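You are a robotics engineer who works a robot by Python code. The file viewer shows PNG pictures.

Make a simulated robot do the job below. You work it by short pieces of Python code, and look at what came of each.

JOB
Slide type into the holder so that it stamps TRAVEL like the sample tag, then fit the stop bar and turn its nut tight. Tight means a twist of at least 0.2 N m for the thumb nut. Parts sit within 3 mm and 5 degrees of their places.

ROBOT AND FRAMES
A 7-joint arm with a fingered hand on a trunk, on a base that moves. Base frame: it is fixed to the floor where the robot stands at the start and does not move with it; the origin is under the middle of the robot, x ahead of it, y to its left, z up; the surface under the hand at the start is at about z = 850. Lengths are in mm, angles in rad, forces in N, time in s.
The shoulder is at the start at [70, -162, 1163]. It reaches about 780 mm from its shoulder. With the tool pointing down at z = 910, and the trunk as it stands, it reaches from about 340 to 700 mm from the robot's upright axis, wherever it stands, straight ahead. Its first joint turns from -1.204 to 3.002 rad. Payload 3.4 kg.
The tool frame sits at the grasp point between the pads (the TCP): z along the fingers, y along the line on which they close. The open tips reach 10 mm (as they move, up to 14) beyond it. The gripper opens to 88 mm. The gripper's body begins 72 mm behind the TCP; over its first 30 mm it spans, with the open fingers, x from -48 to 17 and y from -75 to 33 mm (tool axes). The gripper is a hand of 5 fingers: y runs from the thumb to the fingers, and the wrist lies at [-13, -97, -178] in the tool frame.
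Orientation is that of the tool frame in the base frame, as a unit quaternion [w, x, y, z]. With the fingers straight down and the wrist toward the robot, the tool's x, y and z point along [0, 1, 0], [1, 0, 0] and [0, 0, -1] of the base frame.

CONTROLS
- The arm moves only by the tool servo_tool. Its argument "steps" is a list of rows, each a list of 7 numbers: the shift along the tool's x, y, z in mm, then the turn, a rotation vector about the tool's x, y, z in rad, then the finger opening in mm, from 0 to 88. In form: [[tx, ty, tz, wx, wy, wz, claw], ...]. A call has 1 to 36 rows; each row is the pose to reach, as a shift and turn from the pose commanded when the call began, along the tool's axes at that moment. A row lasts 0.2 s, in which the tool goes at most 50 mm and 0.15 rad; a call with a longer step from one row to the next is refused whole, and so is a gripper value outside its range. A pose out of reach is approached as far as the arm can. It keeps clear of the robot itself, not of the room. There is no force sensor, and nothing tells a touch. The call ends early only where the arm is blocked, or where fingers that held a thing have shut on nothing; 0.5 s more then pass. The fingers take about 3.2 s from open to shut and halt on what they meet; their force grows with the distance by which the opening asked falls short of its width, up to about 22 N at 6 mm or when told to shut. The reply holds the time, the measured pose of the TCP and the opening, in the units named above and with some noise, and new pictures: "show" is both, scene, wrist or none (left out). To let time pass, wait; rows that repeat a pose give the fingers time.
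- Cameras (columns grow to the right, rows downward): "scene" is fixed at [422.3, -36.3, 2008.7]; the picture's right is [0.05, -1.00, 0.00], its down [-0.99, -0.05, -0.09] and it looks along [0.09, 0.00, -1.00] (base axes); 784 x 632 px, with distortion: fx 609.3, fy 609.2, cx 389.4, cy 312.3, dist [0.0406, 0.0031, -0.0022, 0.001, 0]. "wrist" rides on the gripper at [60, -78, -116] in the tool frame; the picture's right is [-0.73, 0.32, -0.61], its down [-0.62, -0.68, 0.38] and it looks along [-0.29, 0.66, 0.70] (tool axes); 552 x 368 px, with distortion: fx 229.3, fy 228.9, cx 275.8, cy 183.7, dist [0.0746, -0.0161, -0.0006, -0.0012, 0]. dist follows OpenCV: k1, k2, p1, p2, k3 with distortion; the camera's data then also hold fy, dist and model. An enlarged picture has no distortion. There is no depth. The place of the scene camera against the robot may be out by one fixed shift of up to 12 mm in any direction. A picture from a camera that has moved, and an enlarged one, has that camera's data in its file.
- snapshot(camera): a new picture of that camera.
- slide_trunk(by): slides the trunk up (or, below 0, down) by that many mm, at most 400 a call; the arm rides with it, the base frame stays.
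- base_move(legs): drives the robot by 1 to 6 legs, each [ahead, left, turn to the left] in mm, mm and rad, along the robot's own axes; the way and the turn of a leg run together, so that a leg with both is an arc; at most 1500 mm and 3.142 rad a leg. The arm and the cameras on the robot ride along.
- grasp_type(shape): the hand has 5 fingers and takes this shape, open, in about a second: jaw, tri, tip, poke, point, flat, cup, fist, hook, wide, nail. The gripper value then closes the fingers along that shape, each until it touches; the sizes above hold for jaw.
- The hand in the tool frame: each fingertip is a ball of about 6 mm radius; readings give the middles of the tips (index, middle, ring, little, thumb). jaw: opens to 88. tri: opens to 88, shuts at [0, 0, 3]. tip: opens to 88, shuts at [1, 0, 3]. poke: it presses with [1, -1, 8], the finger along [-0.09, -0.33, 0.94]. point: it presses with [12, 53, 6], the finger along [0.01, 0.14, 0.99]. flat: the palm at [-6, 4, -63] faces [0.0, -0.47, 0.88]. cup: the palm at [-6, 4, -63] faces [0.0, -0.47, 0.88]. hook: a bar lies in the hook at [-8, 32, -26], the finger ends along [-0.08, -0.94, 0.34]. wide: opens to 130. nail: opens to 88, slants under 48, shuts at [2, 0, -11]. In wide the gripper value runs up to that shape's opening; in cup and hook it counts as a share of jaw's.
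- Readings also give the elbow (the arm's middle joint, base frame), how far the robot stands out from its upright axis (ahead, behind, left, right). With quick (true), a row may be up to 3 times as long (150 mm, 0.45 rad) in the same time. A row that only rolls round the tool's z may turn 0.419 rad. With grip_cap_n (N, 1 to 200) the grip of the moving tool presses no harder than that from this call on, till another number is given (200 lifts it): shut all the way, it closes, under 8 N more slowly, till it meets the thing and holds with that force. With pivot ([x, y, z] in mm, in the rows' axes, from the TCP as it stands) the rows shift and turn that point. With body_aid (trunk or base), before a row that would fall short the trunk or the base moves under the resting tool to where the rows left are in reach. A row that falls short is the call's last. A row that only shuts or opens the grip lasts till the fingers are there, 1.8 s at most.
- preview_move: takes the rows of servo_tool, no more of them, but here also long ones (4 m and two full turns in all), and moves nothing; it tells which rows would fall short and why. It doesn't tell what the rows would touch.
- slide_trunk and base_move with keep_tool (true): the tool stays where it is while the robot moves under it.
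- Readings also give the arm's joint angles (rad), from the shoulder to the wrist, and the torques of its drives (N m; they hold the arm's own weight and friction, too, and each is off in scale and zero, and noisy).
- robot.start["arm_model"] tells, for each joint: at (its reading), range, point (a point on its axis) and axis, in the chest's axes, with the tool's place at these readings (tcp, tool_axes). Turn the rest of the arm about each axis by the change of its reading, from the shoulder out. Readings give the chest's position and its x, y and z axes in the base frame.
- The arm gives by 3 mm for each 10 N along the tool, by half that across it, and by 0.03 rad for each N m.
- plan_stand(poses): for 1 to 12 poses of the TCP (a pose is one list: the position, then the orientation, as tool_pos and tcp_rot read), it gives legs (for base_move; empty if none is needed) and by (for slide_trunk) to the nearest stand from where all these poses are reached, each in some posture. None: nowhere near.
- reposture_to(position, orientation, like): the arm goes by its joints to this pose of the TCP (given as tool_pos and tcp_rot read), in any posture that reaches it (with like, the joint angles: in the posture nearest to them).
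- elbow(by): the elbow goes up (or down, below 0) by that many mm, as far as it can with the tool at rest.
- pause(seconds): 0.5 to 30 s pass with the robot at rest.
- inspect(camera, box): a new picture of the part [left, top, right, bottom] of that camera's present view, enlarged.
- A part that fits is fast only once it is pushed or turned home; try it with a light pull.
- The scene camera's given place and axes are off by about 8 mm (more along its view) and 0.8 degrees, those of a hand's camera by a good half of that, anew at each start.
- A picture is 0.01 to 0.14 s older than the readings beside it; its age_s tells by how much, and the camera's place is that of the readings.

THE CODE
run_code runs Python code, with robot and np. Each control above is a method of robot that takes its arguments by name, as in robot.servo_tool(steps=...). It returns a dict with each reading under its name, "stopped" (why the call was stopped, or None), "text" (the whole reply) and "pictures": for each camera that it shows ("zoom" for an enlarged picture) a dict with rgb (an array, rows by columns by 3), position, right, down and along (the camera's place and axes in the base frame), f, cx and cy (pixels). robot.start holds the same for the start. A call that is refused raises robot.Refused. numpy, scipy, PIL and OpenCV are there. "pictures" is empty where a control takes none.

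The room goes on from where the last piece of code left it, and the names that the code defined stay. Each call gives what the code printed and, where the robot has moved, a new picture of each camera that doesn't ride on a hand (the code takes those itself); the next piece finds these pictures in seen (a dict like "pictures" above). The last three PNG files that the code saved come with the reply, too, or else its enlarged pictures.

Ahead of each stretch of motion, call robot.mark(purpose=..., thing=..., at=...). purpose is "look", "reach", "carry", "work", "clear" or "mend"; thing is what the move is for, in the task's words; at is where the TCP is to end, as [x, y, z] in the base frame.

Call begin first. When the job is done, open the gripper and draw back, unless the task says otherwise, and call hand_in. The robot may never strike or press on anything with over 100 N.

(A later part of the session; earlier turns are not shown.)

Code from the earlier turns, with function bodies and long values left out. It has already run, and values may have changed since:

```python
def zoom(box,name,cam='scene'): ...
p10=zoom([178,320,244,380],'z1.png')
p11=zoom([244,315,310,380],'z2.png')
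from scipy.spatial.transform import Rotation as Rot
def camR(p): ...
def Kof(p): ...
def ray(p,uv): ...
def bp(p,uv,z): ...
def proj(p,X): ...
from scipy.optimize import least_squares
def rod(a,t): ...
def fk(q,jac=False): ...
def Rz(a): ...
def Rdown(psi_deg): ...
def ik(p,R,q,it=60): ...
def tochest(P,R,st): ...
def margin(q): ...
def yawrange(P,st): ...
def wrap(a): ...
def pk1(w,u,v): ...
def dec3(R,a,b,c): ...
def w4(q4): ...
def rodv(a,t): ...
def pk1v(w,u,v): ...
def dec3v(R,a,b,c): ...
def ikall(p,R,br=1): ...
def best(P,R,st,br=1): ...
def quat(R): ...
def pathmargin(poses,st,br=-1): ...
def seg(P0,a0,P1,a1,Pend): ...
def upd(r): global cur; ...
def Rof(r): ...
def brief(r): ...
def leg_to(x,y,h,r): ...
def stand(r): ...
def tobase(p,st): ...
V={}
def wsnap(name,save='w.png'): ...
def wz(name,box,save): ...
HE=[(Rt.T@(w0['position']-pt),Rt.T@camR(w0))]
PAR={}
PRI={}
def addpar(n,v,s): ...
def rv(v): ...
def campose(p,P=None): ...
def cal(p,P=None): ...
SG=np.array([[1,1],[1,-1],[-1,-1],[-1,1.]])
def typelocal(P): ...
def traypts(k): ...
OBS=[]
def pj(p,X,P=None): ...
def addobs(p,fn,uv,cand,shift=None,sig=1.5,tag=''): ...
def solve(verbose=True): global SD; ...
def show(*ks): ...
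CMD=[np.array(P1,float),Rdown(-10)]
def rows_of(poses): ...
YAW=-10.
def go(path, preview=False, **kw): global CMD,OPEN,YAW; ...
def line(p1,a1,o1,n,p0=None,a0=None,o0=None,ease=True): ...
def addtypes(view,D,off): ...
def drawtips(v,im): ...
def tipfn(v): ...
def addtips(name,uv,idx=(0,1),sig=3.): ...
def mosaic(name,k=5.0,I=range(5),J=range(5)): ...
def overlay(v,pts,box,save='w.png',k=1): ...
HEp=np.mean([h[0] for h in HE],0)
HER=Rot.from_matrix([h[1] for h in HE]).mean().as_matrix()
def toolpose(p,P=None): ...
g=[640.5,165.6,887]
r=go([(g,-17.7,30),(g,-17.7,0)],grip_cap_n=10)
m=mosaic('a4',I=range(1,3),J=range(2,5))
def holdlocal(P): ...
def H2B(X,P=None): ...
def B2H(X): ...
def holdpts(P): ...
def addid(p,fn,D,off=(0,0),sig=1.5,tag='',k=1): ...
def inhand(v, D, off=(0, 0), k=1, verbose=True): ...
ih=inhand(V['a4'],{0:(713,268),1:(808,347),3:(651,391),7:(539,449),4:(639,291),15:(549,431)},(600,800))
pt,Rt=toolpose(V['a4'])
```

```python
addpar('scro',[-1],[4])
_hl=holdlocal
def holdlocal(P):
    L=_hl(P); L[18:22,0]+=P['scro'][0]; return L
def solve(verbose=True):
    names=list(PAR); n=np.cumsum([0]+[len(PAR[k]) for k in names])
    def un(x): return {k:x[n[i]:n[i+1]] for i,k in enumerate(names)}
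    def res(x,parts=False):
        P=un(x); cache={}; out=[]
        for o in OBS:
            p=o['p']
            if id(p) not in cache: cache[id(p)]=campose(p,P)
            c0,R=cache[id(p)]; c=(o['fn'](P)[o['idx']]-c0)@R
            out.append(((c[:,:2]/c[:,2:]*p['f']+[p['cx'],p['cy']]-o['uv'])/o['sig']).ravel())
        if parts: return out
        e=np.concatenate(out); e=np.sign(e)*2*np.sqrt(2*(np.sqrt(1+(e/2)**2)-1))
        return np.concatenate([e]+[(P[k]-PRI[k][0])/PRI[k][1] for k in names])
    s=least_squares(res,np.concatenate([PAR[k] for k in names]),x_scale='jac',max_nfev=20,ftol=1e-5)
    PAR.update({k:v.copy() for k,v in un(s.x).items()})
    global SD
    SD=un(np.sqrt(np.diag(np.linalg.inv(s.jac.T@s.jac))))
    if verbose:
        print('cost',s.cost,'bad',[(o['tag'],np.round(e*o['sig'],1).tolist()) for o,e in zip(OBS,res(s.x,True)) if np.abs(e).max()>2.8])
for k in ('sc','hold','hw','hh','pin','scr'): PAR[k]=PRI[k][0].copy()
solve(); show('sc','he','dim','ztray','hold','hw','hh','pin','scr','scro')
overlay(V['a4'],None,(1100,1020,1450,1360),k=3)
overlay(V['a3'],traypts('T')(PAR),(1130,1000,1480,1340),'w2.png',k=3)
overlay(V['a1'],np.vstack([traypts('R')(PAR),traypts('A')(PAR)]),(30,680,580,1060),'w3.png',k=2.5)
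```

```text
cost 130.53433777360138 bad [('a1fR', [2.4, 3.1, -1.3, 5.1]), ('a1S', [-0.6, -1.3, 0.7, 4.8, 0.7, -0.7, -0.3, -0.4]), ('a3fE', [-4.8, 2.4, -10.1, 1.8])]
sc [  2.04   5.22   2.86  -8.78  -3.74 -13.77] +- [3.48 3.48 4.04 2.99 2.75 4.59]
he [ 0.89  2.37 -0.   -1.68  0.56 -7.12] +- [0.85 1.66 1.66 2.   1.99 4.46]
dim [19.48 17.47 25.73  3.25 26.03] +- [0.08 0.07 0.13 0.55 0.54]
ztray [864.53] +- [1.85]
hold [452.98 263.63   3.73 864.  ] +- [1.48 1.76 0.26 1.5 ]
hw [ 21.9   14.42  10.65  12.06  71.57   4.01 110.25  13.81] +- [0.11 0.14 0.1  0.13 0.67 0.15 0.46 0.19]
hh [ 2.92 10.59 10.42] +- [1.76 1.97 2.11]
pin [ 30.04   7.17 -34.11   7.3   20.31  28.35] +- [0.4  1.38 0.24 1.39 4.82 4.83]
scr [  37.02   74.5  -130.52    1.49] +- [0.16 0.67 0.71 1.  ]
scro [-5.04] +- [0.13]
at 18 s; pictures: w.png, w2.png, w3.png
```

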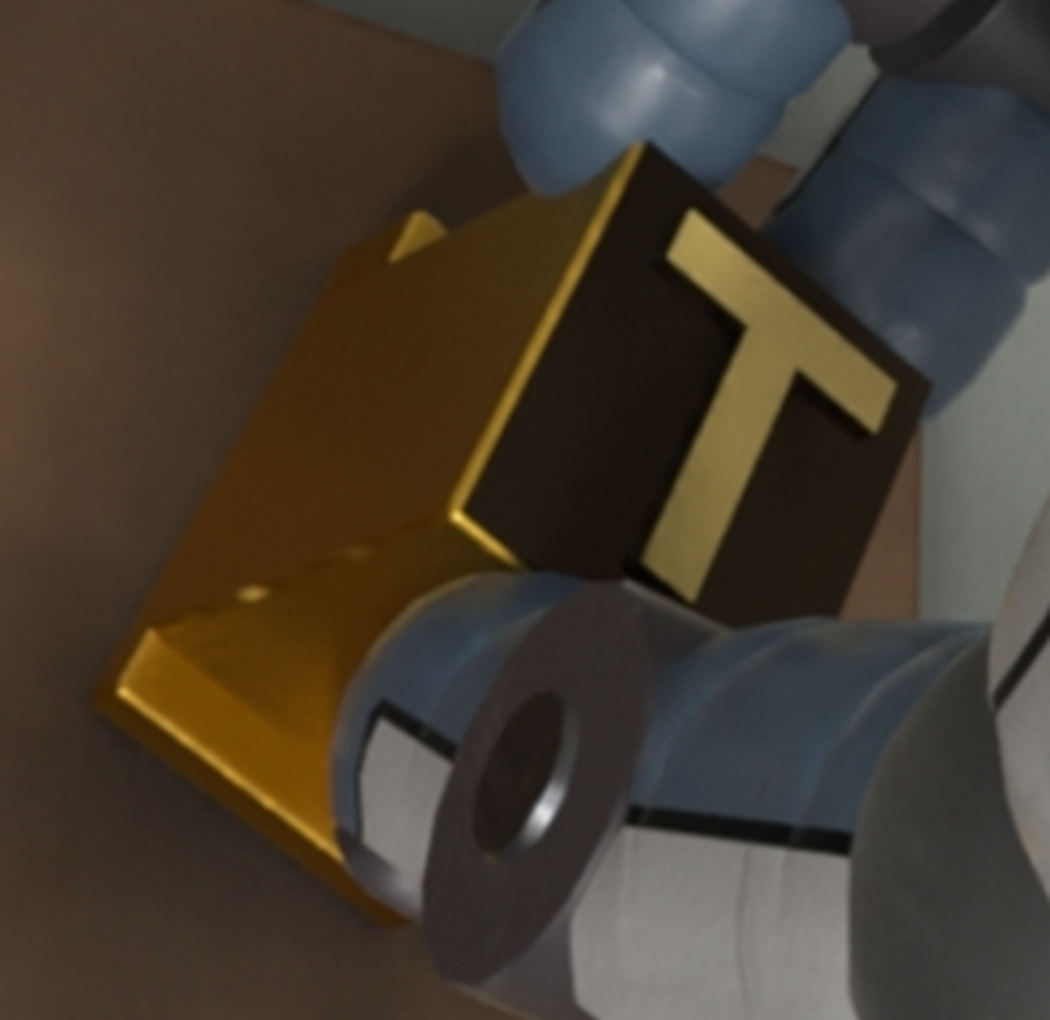

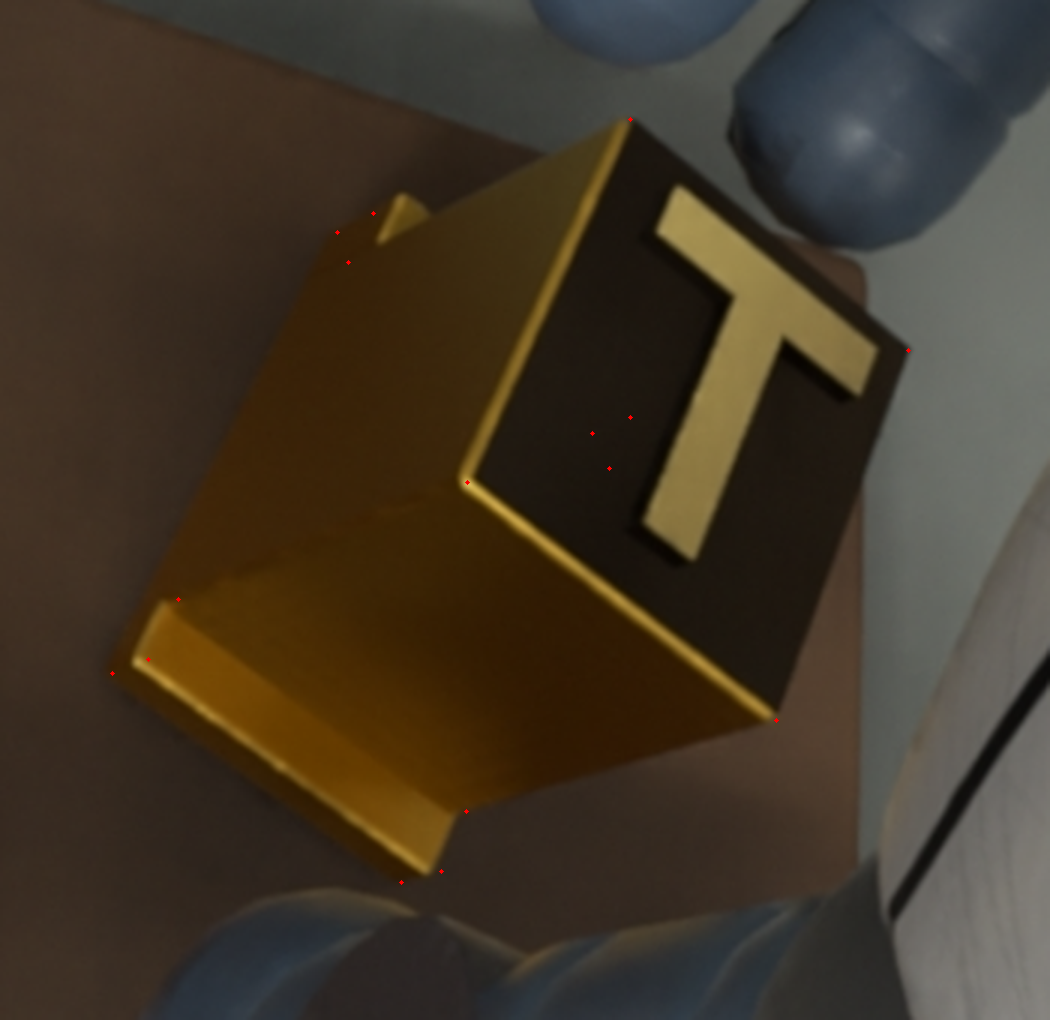

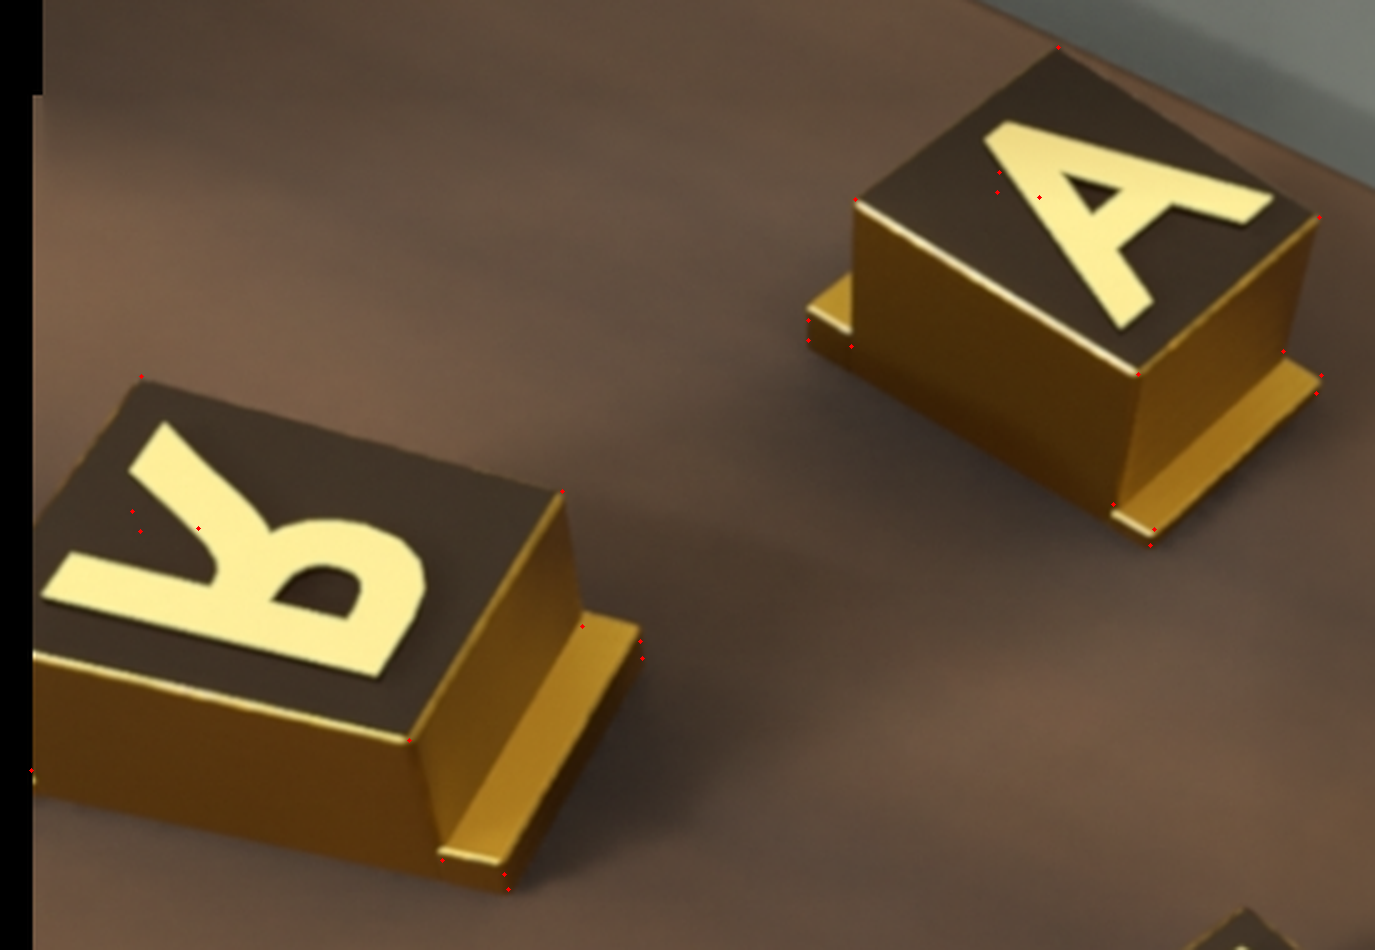

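```python
addpar('ft2',[6],[2])
def typelocal(P):
    D,W,F,ft,H=P['dim']; f2=P['ft2'][0]; fz=[f2,f2,ft,ft]
    return np.vstack([np.c_[SG*[D/2,W/2],[H]*4],np.c_[SG*[F/2,W/2],fz],np.c_[SG*[F/2,W/2],[0]*4],np.c_[SG*[D/2+.2,W/2],fz]])
OBS[:]=[o for o in OBS if o['tag'] not in('a1b','a1i')]
addid(V['a3'],traypts('T'),{4:(402,196),12:(379,243),7:(138,661),15:(167,603),6:(428,872),14:(456,813),11:(108,675),8:(333,235)},(1130,1000),k=3,tag='a3Tf')
addid(V['a1'],traypts('A'),{4:(809,308),8:(808,346),12:(850,332),15:(1113,514),7:(1152,536),6:(1320,381),11:(1151,549)},(30,680),k=2.5,tag='a1Af')
addid(V['a1'],traypts('R'),{5:(500,861),9:(508,892),13:(440,851),4:(639,629)},(30,680),k=2.5,tag='a1Rf')
solve(); show('sc','he','dim','ft2','ztray','hold','hw','hh','pin','scr','scro')
def inhand(v,D,off=(0,0),k=1,flip=False,verbose=True):
    # indices by tool sides: 0 (+y,+x) 1 (+y,-x) 2 (-y,-x) 3 (-y,+x); +4 flange top, +8 bottom, +12 flange root
    idx=np.array(list(D)); uv=(np.array(list(D.values()),float)+.5)/k-.5+off
    pt,Rt=toolpose(v); L=tlocal(flip); R0=np.array([[0,1,0],[1,0,0],[0,0,-1.]])
    def f(x): return np.r_[(pj(v,pt+(L[idx]@(rv(x[3:])@R0).T+x[:3])@Rt.T)-uv).ravel()/1.0,x[3:]/200]
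    s=least_squares(f,np.array([0,0,22,0,0,0.]),x_scale='jac')
    if verbose: print('foot centre in tool',s.x[:3],'rot deg',np.degrees(s.x[3:]/1e3),'sd',np.sqrt(np.diag(np.linalg.inv(s.jac.T@s.jac))),'res',s.fun[:-3])
    return s.x[:3],rv(s.x[3:])@R0,flip
def tlocal(flip):
    L=typelocal(PAR)
    if flip: L[:,2]=L[[2,3,0,1,6,7,4,5,10,11,8,9,14,15,12,13],2]
    return L
ih=inhand(V['a4'],{0:(640,145),1:(932,386),3:(458,516),7:(122,691),15:(153,632),4:(418,213),12:(391,260),11:(94,703)},(1100,1020),3)
pt,Rt=toolpose(V['a4']); print(pt,pt+Rt@ih[0],PAR['tT'])
```

```text
cost 76.49729067741146 bad [('a1S', [-0.2, -1.2, 1.3, 4.9, 1.3, -0.5, 0.1, -0.2])]
sc [ -1.67   3.97   3.76  -7.37  -6.32 -15.87] +- [3.45 3.36 4.01 2.85 2.7  4.55]
he [ 0.99  2.18 -0.37 -2.12  2.9  -5.03] +- [0.85 1.66 1.66 1.95 1.87 4.45]
dim [19.51 17.51 25.66  2.81 26.52] +- [0.08 0.07 0.12 0.26 0.27]
ft2 [6.32] +- [0.27]
ztray [864.09] +- [1.78]
hold [452.89 264.3    3.61 864.01] +- [1.48 1.74 0.26 1.5 ]
hw [ 21.93  14.44  10.67  12.08  71.62   4.02 110.42  13.83] +- [0.11 0.14 0.1  0.13 0.65 0.15 0.46 0.19]
hh [ 3.03 10.46 10.29] +- [1.75 1.94 2.09]
pin [ 30.05   7.16 -34.2    7.24  20.31  28.33] +- [0.41 1.38 0.24 1.39 4.82 4.83]
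scr [  37.07   74.59 -130.73    1.49] +- [0.16 0.66 0.71 1.  ]
scro [-5.03] +- [0.14]
foot centre in tool [ 0.86 -4.79 22.1 ] rot deg [-0.33  0.39  1.99] sd [0.18 0.24 0.41 4.87 4.95 4.51] res [ 1.23 -1.19 -0.75  0.13 -0.65  0.56  0.52 -0.18  0.61  0.69 -0.45  0.26 -0.01  0.22 -0.5  -0.49]
[640.35 166.02 885.87] [636.01 168.31 863.78] [639.89 166.79 -17.82]
at 18 s; pictures: none, as the robot has not moved
```

```python
def spline(pts,n):
    # pts: rows of x,y,z,yaw (control polygon from the present pose); B-spline, even steps with soft ends
    from scipy.interpolate import BSpline
    C=np.array([np.r_[CMD[0],YAW]]+[list(p) for p in pts],float); k=min(2,len(C)-1)
    t=np.r_[[0]*k,np.linspace(0,1,len(C)-k+1),[1]*k]
    X=BSpline(t,C,k)(np.linspace(0,1,600))
    d=np.r_[0,np.cumsum(np.linalg.norm(np.diff(X,axis=0)*[1,1,1.6,3.2],axis=1))]
    s=np.arange(1,n+1)/n
    a=min(0.25,2.0/n); vmax=1/(1-a)
    s=np.where(s<a,vmax*s*s/(2*a),np.where(s>1-a,1-vmax*(1-s)**2/(2*a),vmax*(s-a/2)))
    return np.array([np.interp(s*d[-1],d,X[:,i]) for i in range(4)]).T
def P_(X,o): return [(x[:3],x[3],o) for x in X]
robot.mark(purpose='carry',thing='type T',at=[455,300,886])
pth=P_(spline([(640.5,165.6,922,-17.7),(640.5,165.6,938,-17.7),(600,190,938,-17),(482,262,932,-12)],12),0)
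print(np.array([p[0] for p in pth])); print(go(pth,preview=True))
r=go(pth)
m=mosaic('b1',I=range(3),J=range(1,5))
overlay(m,holdpts(PAR),(100,750,1600,1820))
```

```text
[[640.5  165.6  891.09]
 [640.5  165.6  903.38]
 [640.5  165.6  919.75]
 [636.96 167.73 935.29]
 [615.23 180.83 937.94]
 [592.95 194.37 937.22]
 [570.73 207.9  936.29]
 [548.53 221.42 935.27]
 [526.34 234.95 934.21]
 [504.17 248.48 933.12]
 [487.54 258.62 932.28]
 [482.   262.   932.  ]]
every row is in reach
fingertips at the last pose, as now bent (base frame): [[496.0, 266.0, 929.0], [492.0, 252.0, 929.0], [472.0, 243.0, 983.0], [469.0, 234.0, 988.0], [467.0, 265.0, 930.0]]
stop None pos [483.0, 264.0, 932.0] yaw -12.18 z [-0.001, 0.002, -1.0] open 16.1 q [-0.199, 0.986, -0.607, 2.028, -0.031, -1.377, 1.862] base [21.3, 308.8, 0.711] chest z 1405.2
   err [1. 2. 0.] [ 1.55  1.26 -3.13]
at 21 s; pictures: scene, w.png
```

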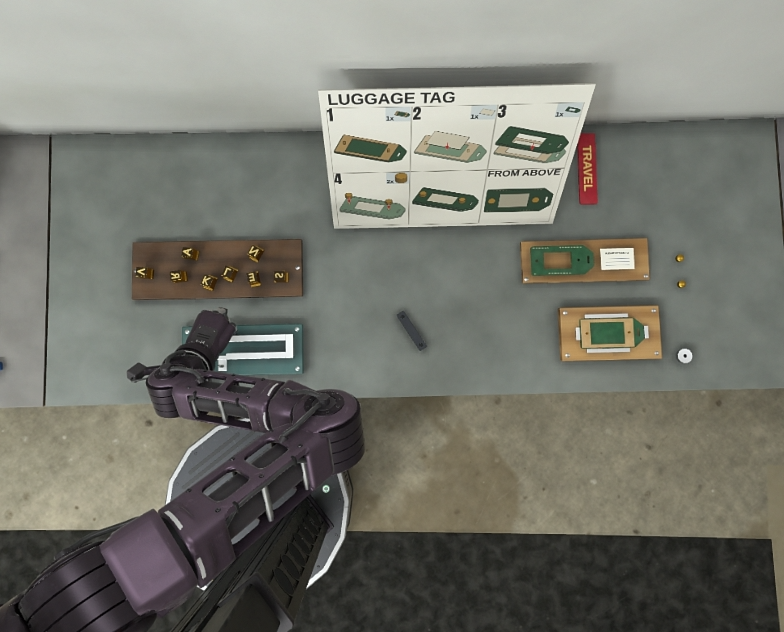

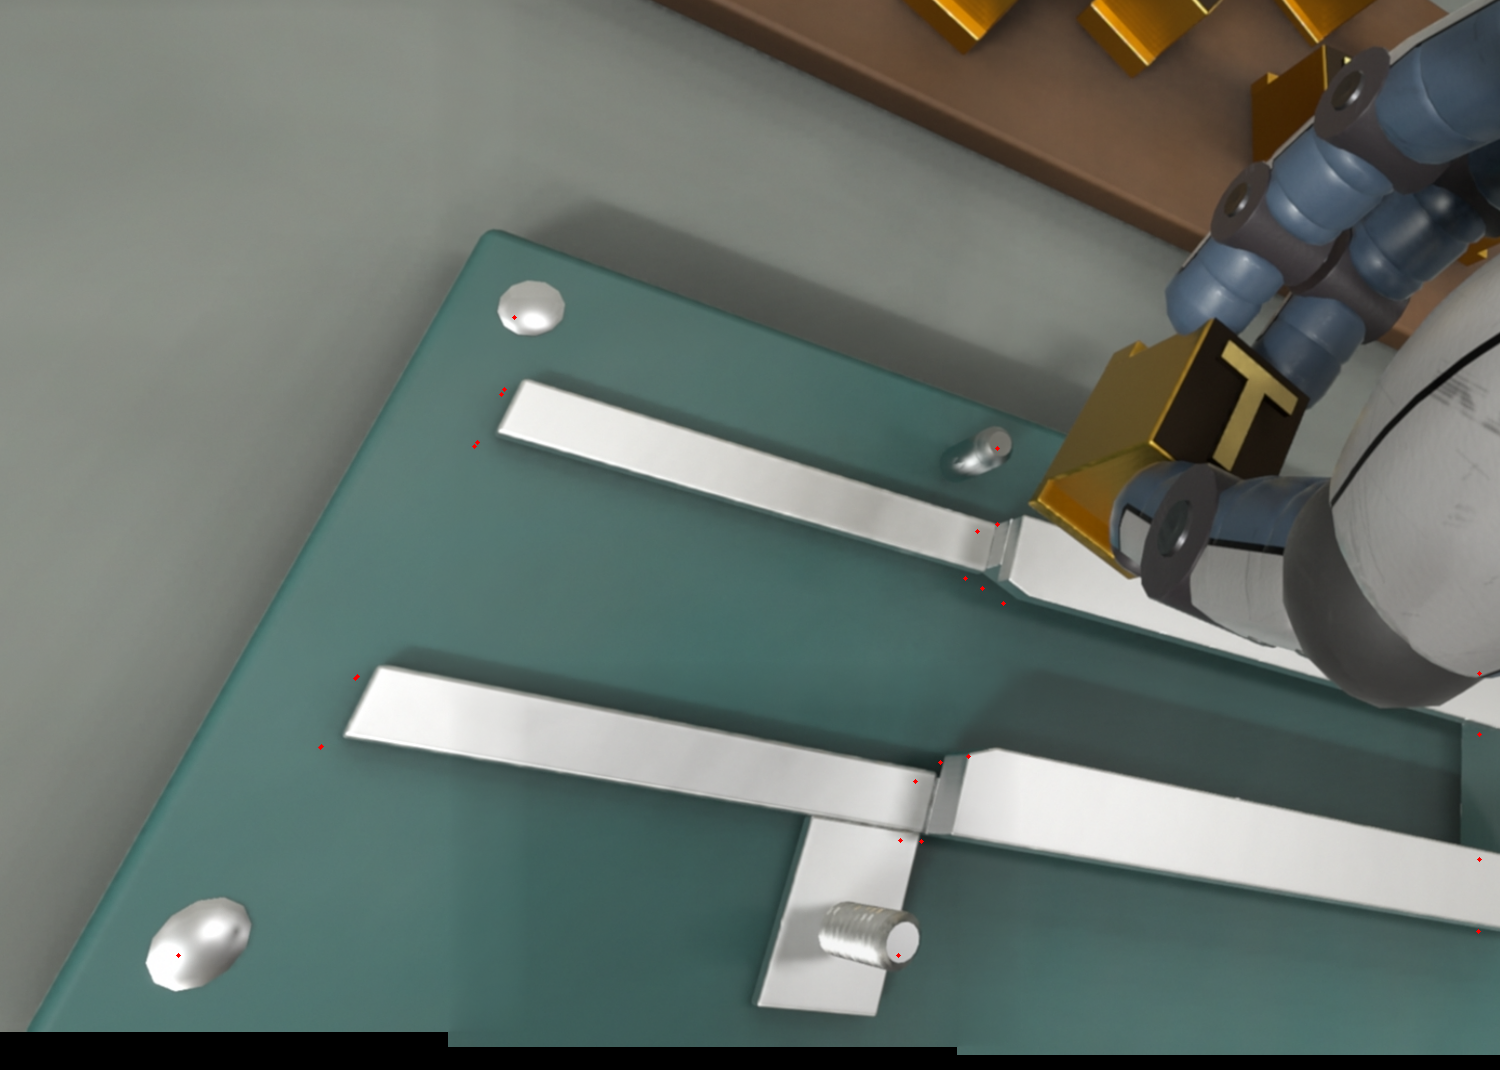

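```python
overlay(m,None,(1020,1160,1220,1380),'w.png',k=5)
overlay(m,None,(830,1470,1130,1790),'w2.png',k=3.5)
overlay(m,None,(1100,1020,1450,1360),'w3.png',k=3)
```

```text
at 21 s; pictures: w.png, w2.png, w3.png
```

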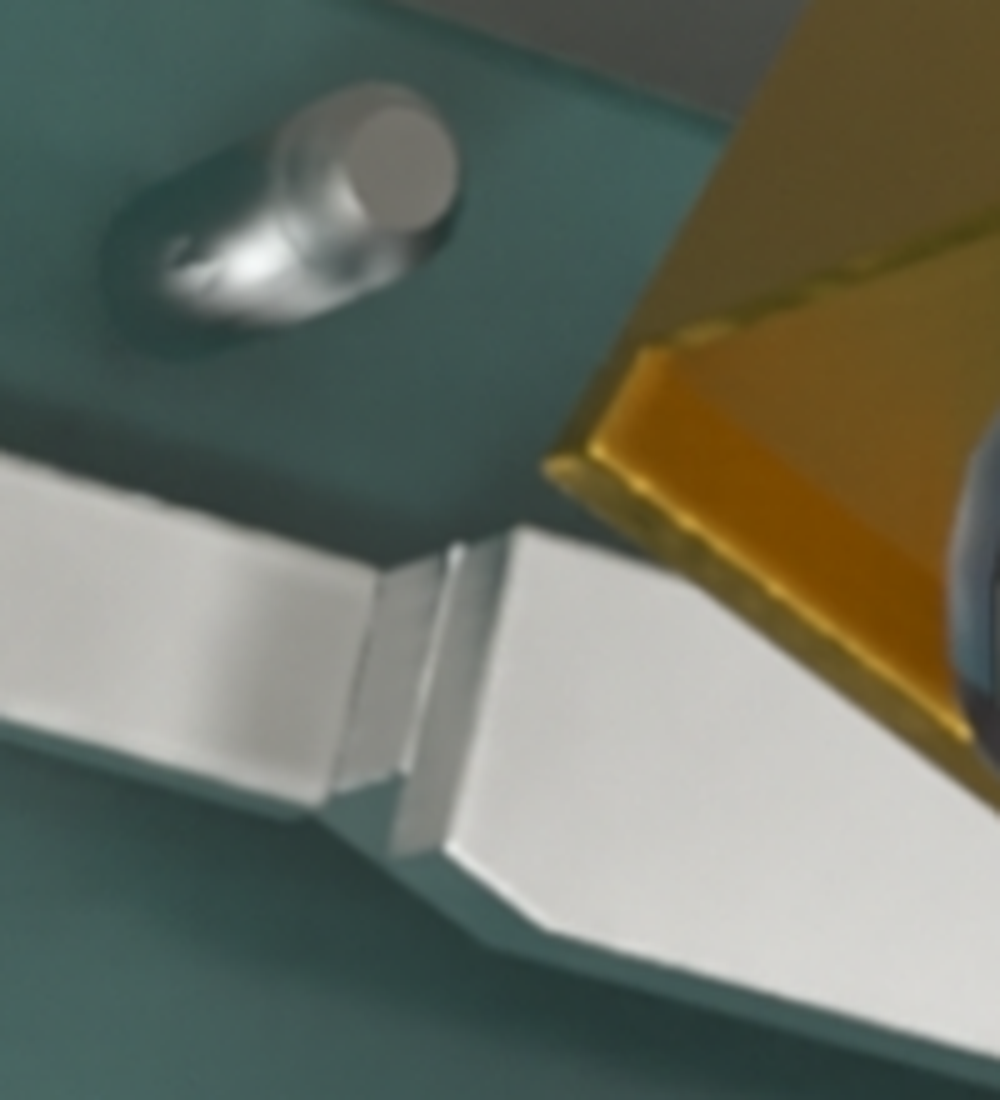

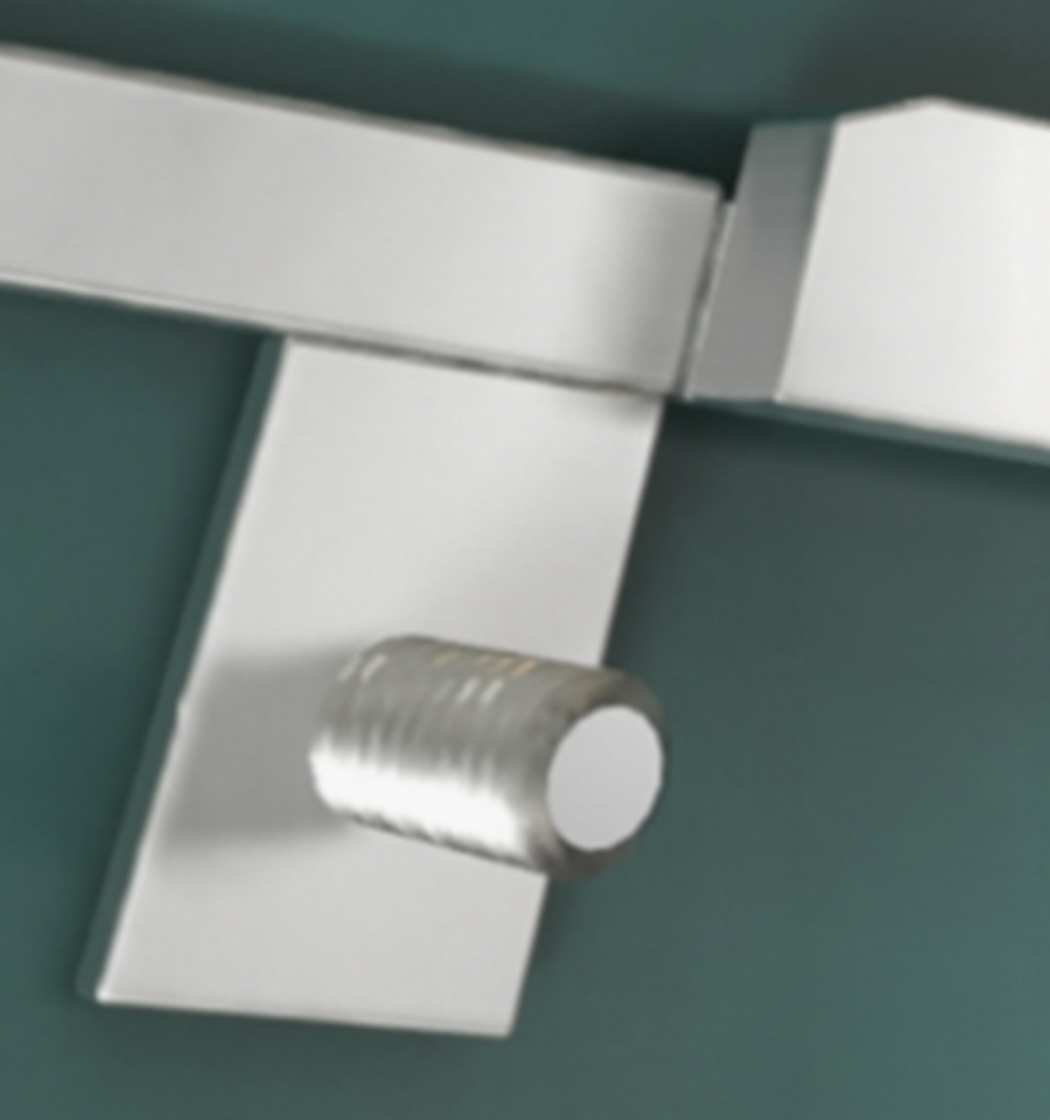

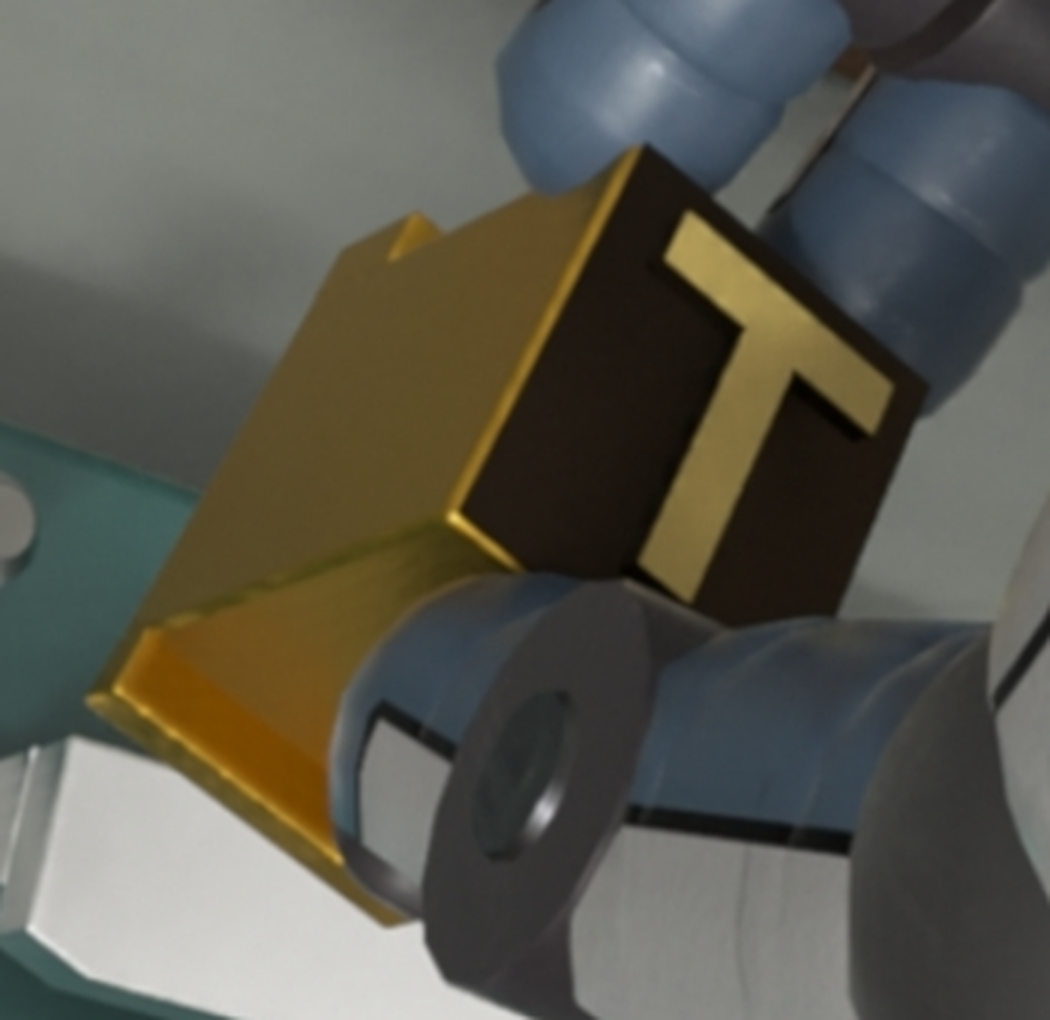

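```python
addpar('und',[7.5,4,15],[3,3,3]); addpar('pad',[-43,15.5,-0.5,3],[3,3,3,2])
_hl2=holdlocal
def holdlocal(P):
    L=_hl2(P); ro,ri,li,ci,Lb,cl,Ls,Lk=P['hw']; u1,u2,wi=P['und']; pu,pv1,pv2,ph=P['pad']
    return np.vstack([L,[[ro,0,u1],[wi,0,u1],[ci,0,u1],[-ro,0,u2],[-wi,0,u2],[-ci,0,u2],[pu,pv1,ph],[pu,pv2,ph],[-ro-.3,pv1,ph],[pu,pv1,0],[P['pin'][0],P['pin'][1],0],[P['pin'][2],P['pin'][3],ph]]]) #30-35, 36-39, 40, 41
b=V['b1']
addid(b,holdpts,{0:(524,380),1:(499,431),2:(381,667),3:(345,735),12:(1461,848),11:(1463,721)},(100,750),tag='b1a')
addid(b,holdpts,{18:(531,308),19:(198.5,944)},(100,750),tag='b1s')
addid(b,holdpts,{4:(522,527),5:(448,848),6:(547,928),16:(401,168),26:(379,572),27:(326,806),30:(458,548),31:(405,770),32:(388,858)},(1020,1160),k=5,sig=1,tag='b1b')
addid(b,holdpts,{8:(837,120),7:(930,98),9:(779,398),28:(719,187),33:(688,397),34:(735,202),35:(752,127),17:(604,778),36:(100,998),37:(510,1036),38:(288,340),39:(76,992)},(830,1470),k=3.5,sig=1,tag='b1c')
addid(b,holdpts,{40:(190,272)},(1020,1160),k=5,sig=2.5,tag='b1d')
PRI['hold'][1][3]=5
print(pj(b,traypts('L')(PAR)[4:8])-[100,750],pj(b,traypts('K')(PAR)[4:8])-[100,750],pj(b,traypts('E')(PAR)[:8])-[100,750])
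solve(); show('sc','he','dim','ztray','hold','hw','hh','pin','scr','und','pad','vb1')
ih=inhand(b,{0:(638,145),1:(929,388),3:(455,517),7:(118,693),15:(149,634),4:(416,214),12:(388,261),11:(88,702),8:(343,250),6:(343,868)},(1100,1020),3) if 0 else inhand(b,{0:(638,145),1:(929,388),3:(455,517),7:(118,693),15:(149,634),4:(416,214),12:(388,261),11:(90,702),8:(344,250)},(1100,1020),3)
print(toolpose(b)[0],CMD[0])
overlay(b,np.vstack([holdpts(PAR)]+[traypts(k)(PAR)[:8] for k in 'KLEN']),(400,600,1600,1820))
```

```text
[[1144.     68.75]
 [1087.41    8.44]
 [1138.39  -38.41]
 [1190.08   17.89]] [[ 972.5    43.18]
 [ 903.04  -21.39]
 [ 969.11  -77.02]
 [1031.76  -16.84]] [[1320.62   48.08]
 [1378.6    72.78]
 [1385.01  146.98]
 [1325.09  124.21]
 [1264.4    76.2 ]
 [1321.07   98.58]
 [1316.77  198.2 ]
 [1257.83  178.61]]
cost 190.2085686425315 bad [('a1S', [-0.5, -1.3, 0.8, 4.8, 0.9, -0.7, -0.1, -0.4]), ('b1a', [0.5, -0.6, -0.9, 0.9, -0.8, 0.2, 0.2, 1.9, 34.9, 3.3, 32.4, 5.2])]
sc [  0.5    4.23  -4.17  -6.66  -6.26 -13.15] +- [3.26 3.1  2.94 2.62 2.56 2.76]
he [ 1.2   2.48  0.45 -2.52 -2.25 -6.57] +- [0.78 1.54 1.57 1.84 1.78 2.77]
dim [19.38 17.38 25.48  2.84 26.29] +- [0.06 0.05 0.1  0.26 0.26]
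ztray [864.83] +- [1.62]
hold [453.9  262.07   3.76 867.09] +- [1.32 1.11 0.16 1.69]
hw [ 21.77  14.38  10.57  12.05  71.55   3.91 108.89  13.68] +- [0.06 0.07 0.07 0.07 0.19 0.1  0.28 0.19]
hh [ 2.92 12.24 10.58] +- [0.64 0.64 1.22]
pin [ 29.98   8.53 -33.91   8.74  16.59  24.37] +- [0.15 0.14 0.12 0.14 0.68 0.71]
scr [  36.8    74.86 -128.8     0.57] +- [0.12 0.21 0.32 0.67]
und [ 8.39  4.27 14.87] +- [0.65 0.66 0.11]
pad [-42.88  16.13   0.31   2.58] +- [0.14 0.26 0.37 0.44]
vb1 [-0.47  0.26  0.07 -4.99  0.95 -0.84] +- [0.34 0.36 0.39 1.87 1.87 1.3 ]
foot centre in tool [ 1.09 -5.13 21.41] rot deg [-0.27  0.16  2.07] sd [0.17 0.24 0.4  4.27 4.49 4.07] res [ 1.19 -0.94 -0.51  0.17 -0.79  0.45  0.65 -0.58  0.8   0.3  -0.65  0.27  0.08  0.22 -0.63  0.2  -0.15 -0.09]
[482.2  263.26 931.7 ] [482. 262. 932.]
at 21 s; pictures: w.png
```

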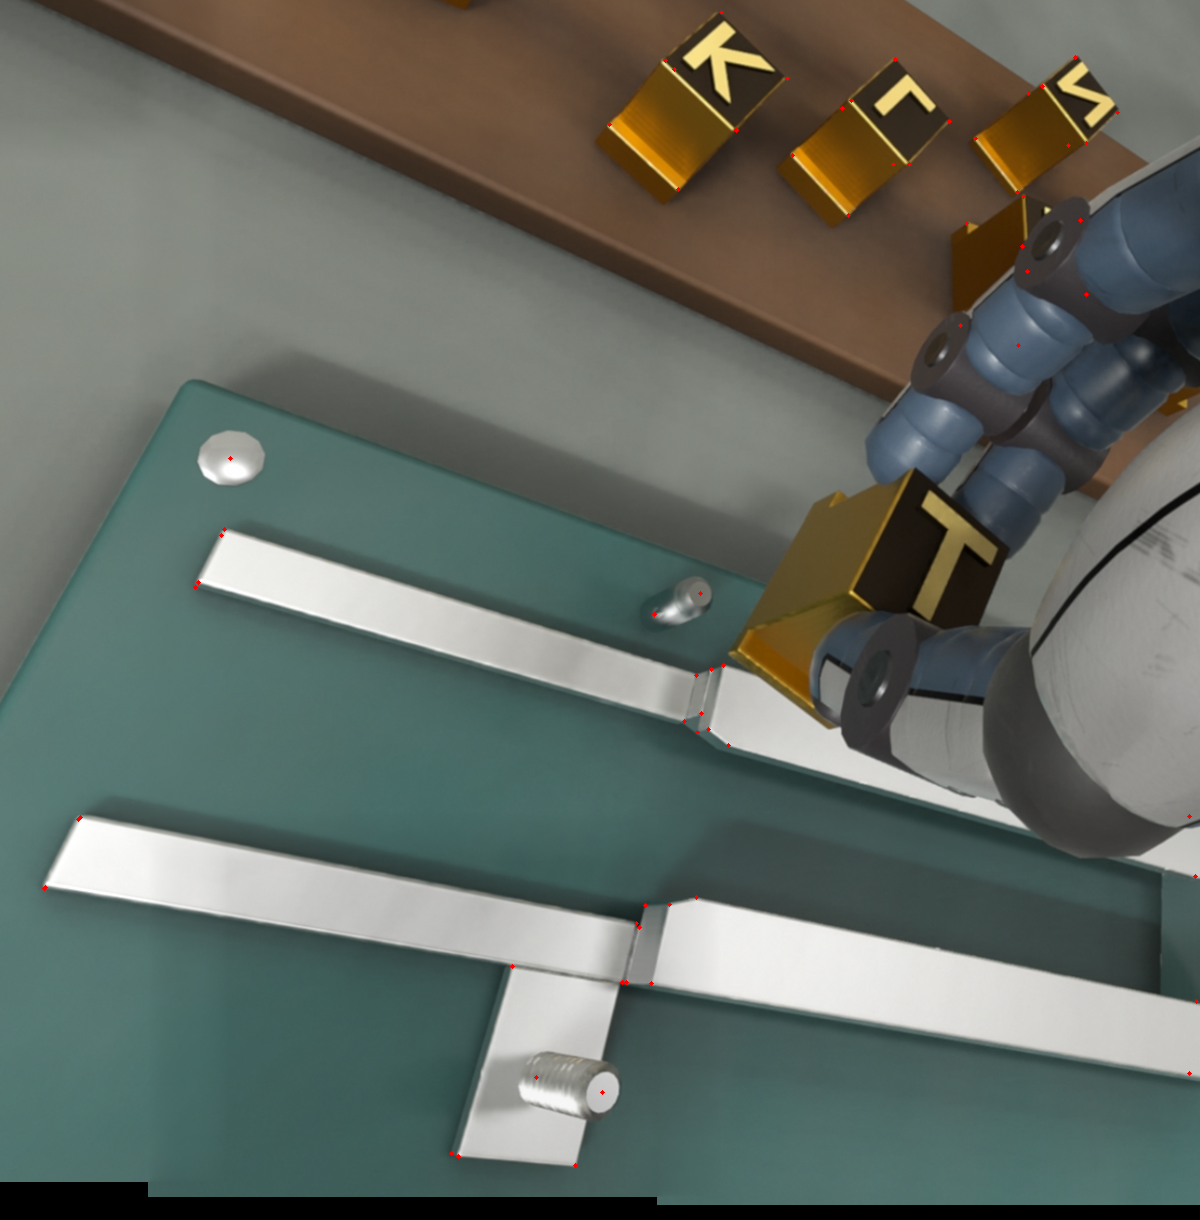

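```python
for o in OBS:
    if o['tag']=='b1a': o['idx']=o['idx'][:4]; o['uv']=o['uv'][:4]
addtypes('b1',{'K':([(719,13),(785,78),(734,130),(663,61)],[(608,125),(677,190)]),'L':([(894,59),(948,121),(907,164),(850,100)],[(792,155),(848,216)]),'N':([(1075,58),(1117,111),(1085,142),(1041,85)],[(975,138),(1018,191)])},[400,600])
solve(); show('sc','he','dim','ztray','hold','hw','hh','pin','und','vb1')
DT={0:(638,145),1:(929,388),3:(455,517),7:(118,693),15:(149,634),4:(416,214),12:(388,261),11:(90,702),8:(344,250)}
ih=inhand(b,DT,(1100,1020),3)
def tool_for(ih,uvw):
    # tool position and yaw that put the held piece's foot centre at uvw (holder axes)
    c,Rp,flip=ih
    dy=np.degrees(np.arctan2(Rp[0,0],Rp[1,0]))
    a=PAR['hold'][2]+(180 if flip else 0)-dy
    return H2B(uvw)-Rdown(a)@c,a
def piece_in_holder(v,ih):
    pt,Rt=toolpose(v); c,Rp,flip=ih
    X=B2H(pt+(tlocal(flip)@Rp.T+c)@Rt.T); R=Rz(np.radians(PAR['hold'][2]+(180 if flip else 0))).T@Rt@Rp
    print('foot',X[8:12].mean(0),'rot deg',np.degrees(Rot.from_matrix(R).as_rotvec()),'corner z',X[8:12,2],'tool-cmd',pt-CMD[0]); return X
p,a=tool_for(ih,[0,32,7]); print(p,a)
pth=P_(spline([(p[0]+3,p[1]-4,925,a-2),(p[0],p[1],912,a),(*p,a)],7),0)
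print(go(pth,preview=True))
r=go(pth)
m=mosaic('b2',I=range(3),J=range(1,5))
piece_in_holder(m,ih)
overlay(m,np.vstack([holdpts(PAR)]+[traypts(k)(PAR)[:4] for k in 'KLAR']),(500,450,1600,1720))
```

```text
cost 92.01776565280295 bad [('a1S', [-0.4, -1.3, 1.0, 4.8, 1.1, -0.6, -0.0, -0.4])]
sc [ -0.68   6.36  -1.43  -8.35  -6.33 -16.76] +- [2.97 3.04 2.88 2.53 2.34 2.55]
he [ 0.96  2.61  0.19 -2.51  2.   -4.23] +- [0.78 1.53 1.56 1.63 1.7  2.56]
dim [19.41 17.41 25.53  2.81 26.36] +- [0.06 0.05 0.09 0.26 0.26]
ztray [864.53] +- [1.6]
hold [453.9  262.76   3.54 867.53] +- [1.32 1.1  0.15 1.68]
hw [ 21.75  14.38  10.56  12.03  71.48   3.92 109.35  13.67] +- [0.06 0.07 0.07 0.07 0.18 0.1  0.27 0.18]
hh [ 2.85 12.32 11.89] +- [0.63 0.63 1.19]
pin [ 29.99   8.48 -33.88   8.63  16.47  24.53] +- [0.15 0.14 0.12 0.14 0.67 0.7 ]
und [ 8.28  4.19 14.84] +- [0.64 0.65 0.1 ]
vb1 [-0.46  0.19  0.09 -0.53  0.39  0.21] +- [0.34 0.35 0.26 1.75 1.68 1.21]
foot centre in tool [ 1.12 -4.95 21.74] rot deg [-0.28  0.4   2.18] sd [0.17 0.24 0.4  4.27 4.49 4.08] res [ 1.17 -0.91 -0.55  0.12 -0.74  0.45  0.57 -0.55  0.72  0.33 -0.58  0.25  0.15  0.2  -0.56  0.18 -0.17 -0.07]
[456.96 294.07 896.27] 5.719601379916599
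every row is in reach
fingertips at the last pose, as now bent (base frame): [[469.0, 302.0, 893.0], [470.0, 287.0, 893.0], [455.0, 273.0, 951.0], [455.0, 263.0, 955.0], [442.0, 293.0, 894.0]]
stop None pos [455.4, 294.0, 894.2] yaw 6.08 z [-0.006, -0.0, -1.0] open 16.1 q [-0.183, 0.927, -0.721, 1.941, -0.173, -1.157, 1.703] base [21.3, 308.8, 0.711] chest z 1405.1
   err [-1.56 -0.07 -2.07] [-0.28  5.65  6.23]
foot [-1.76 31.99  5.69] rot deg [0.44 0.05 0.31] corner z [5.75 5.61 5.63 5.77] tool-cmd [-1.63 -0.1  -1.34]
at 23 s; pictures: scene, w.png
```

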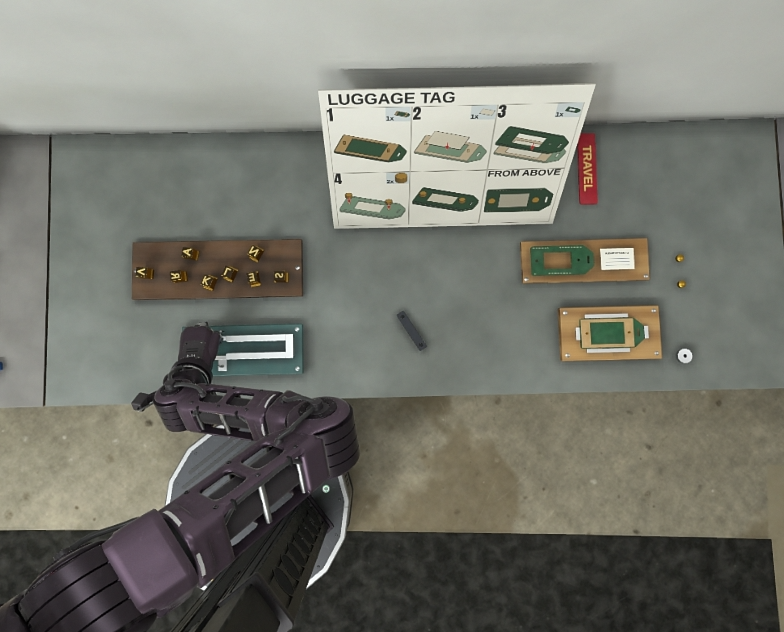

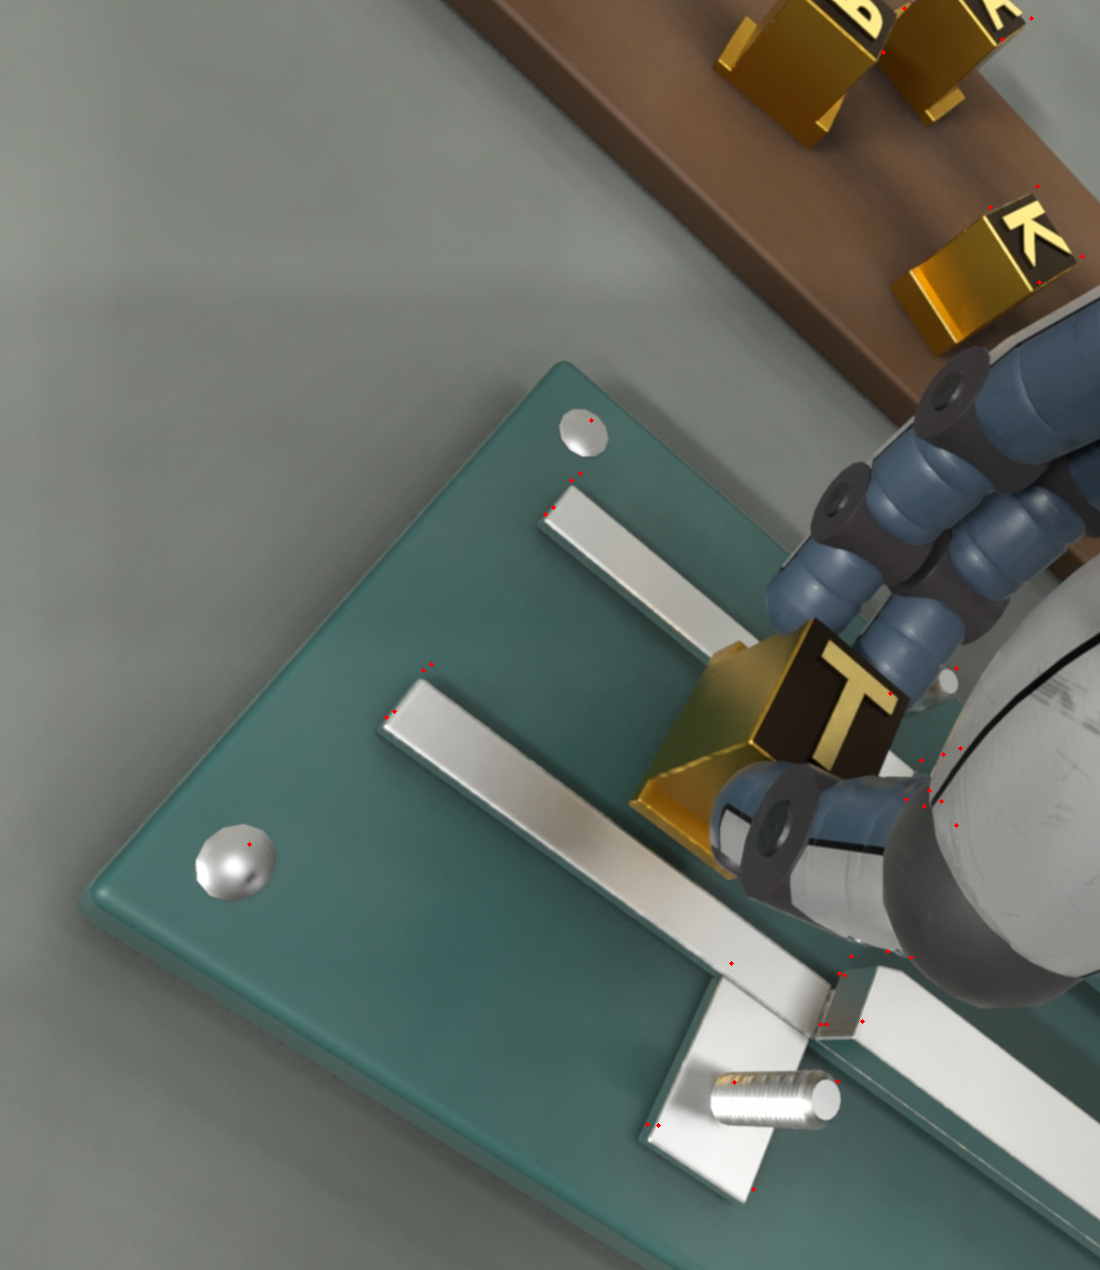

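```python
addid(m,holdpts,{0:(572,486),1:(544,519),2:(421,680),3:(384,724),18:(583.5,432),19:(236,862),16:(947,682),17:(826,1100),36:(648,1140),37:(745,1202),38:(721,977),39:(638,1139),28:(832,988),8:(879,967),9:(854,1037),33:(816,1038),7:(904,972)},(500,450),tag='b2a',sig=1.2)
addtypes('b2',{'K':([(1032,194),(1076,263),(1032,291),(984,216)],[(909,270),(955,343)])},[500,450])
addid(m,traypts('R'),{1:(877,60),5:(826,131),9:(811,148),6:(718,61)},(500,450),tag='b2R',sig=2)
for k in PRI:
    if k[0]=='v': PRI[k]=(PRI[k][0],np.array([.7,.7,.7,3,3,3]))
solve(); show('sc','he','dim','ztray','hold','hw','hh','pin','und','pad',*[k for k in PAR if k[0]=='v'])
ih=inhand(m,DT,(1100,1020),3); piece_in_holder(m,ih)
def heldpts(v,ih):
    pt,Rt=toolpose(v); c,Rp,flip=ih; return pt+(tlocal(flip)@Rp.T+c)@Rt.T
overlay(m,np.vstack([heldpts(m,ih),holdpts(PAR)]),(1100,1020,1450,1360),'w.png',k=3)
overlay(m,holdpts(PAR),(1100,1380,1450,1680),'w2.png',k=3)
overlay(m,holdpts(PAR),(840,900,1140,1220),'w3.png',k=3)
```

```text
cost 101.74048115814698 bad [('a1S', [-0.3, -1.2, 1.1, 4.9, 1.1, -0.5, -0.0, -0.3])]
sc [ -0.71   3.74   1.2   -7.82  -6.68 -14.64] +- [2.86 2.97 3.32 2.46 2.29 3.23]
he [ 0.41  3.08  0.79 -2.43  2.05 -6.25] +- [0.71 1.46 1.46 1.86 1.83 3.28]
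dim [19.48 17.48 25.61  2.7  26.4 ] +- [0.07 0.06 0.11 0.24 0.24]
ztray [863.16] +- [1.54]
hold [453.74 261.89   3.66 866.5 ] +- [1.31 0.9  0.18 1.57]
hw [ 21.81  14.45  10.6   12.08  71.71   3.97 109.79  13.73] +- [0.07 0.07 0.07 0.07 0.22 0.09 0.34 0.19]
hh [ 2.63 12.02 11.68] +- [0.35 0.34 1.08]
pin [ 30.08   8.47 -34.03   8.62  15.86  24.08] +- [0.16 0.14 0.13 0.13 0.41 0.41]
und [ 7.93  3.74 14.88] +- [0.4  0.37 0.11]
pad [-42.81  16.32   0.54   2.6 ] +- [0.14 0.14 0.19 0.28]
va1 [ 0.32 -0.38  0.16  2.07  1.77 -0.81] +- [0.36 0.35 0.39 2.05 2.2  1.48]
va2 [ 0.44 -0.19 -0.98  0.42 -0.95  0.6 ] +- [0.37 0.36 0.34 2.41 2.36 1.57]
va3 [-0.3   0.46  0.04 -1.27  1.26  0.34] +- [0.37 0.37 0.33 2.25 2.14 1.52]
va4 [ 0.   -0.16  0.05  0.35 -0.86  0.82] +- [0.38 0.38 0.36 2.53 2.52 1.72]
vb1 [-1.23  0.15 -0.13 -0.93 -0.31  0.26] +- [0.41 0.45 0.34 2.31 1.95 1.45]
vb2 [ 0.75  0.12  0.79 -0.37 -0.75 -0.12] +- [0.52 0.52 0.36 2.37 2.07 1.55]
foot centre in tool [ 0.5  -4.11 22.8 ] rot deg [-0.27  0.41  2.05] sd [0.17 0.24 0.41 4.27 4.49 4.08] res [ 1.18 -0.91 -0.54  0.1  -0.68  0.44  0.4  -0.51  0.52  0.41 -0.69  0.32  0.07  0.24 -0.28  0.06  0.01 -0.15]
foot [ 0.16 32.32  6.45] rot deg [0.43 0.03 0.31] corner z [6.51 6.37 6.39 6.52] tool-cmd [-0.87  0.02 -0.55]
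at 23 s; pictures: w.png, w2.png, w3.png
```

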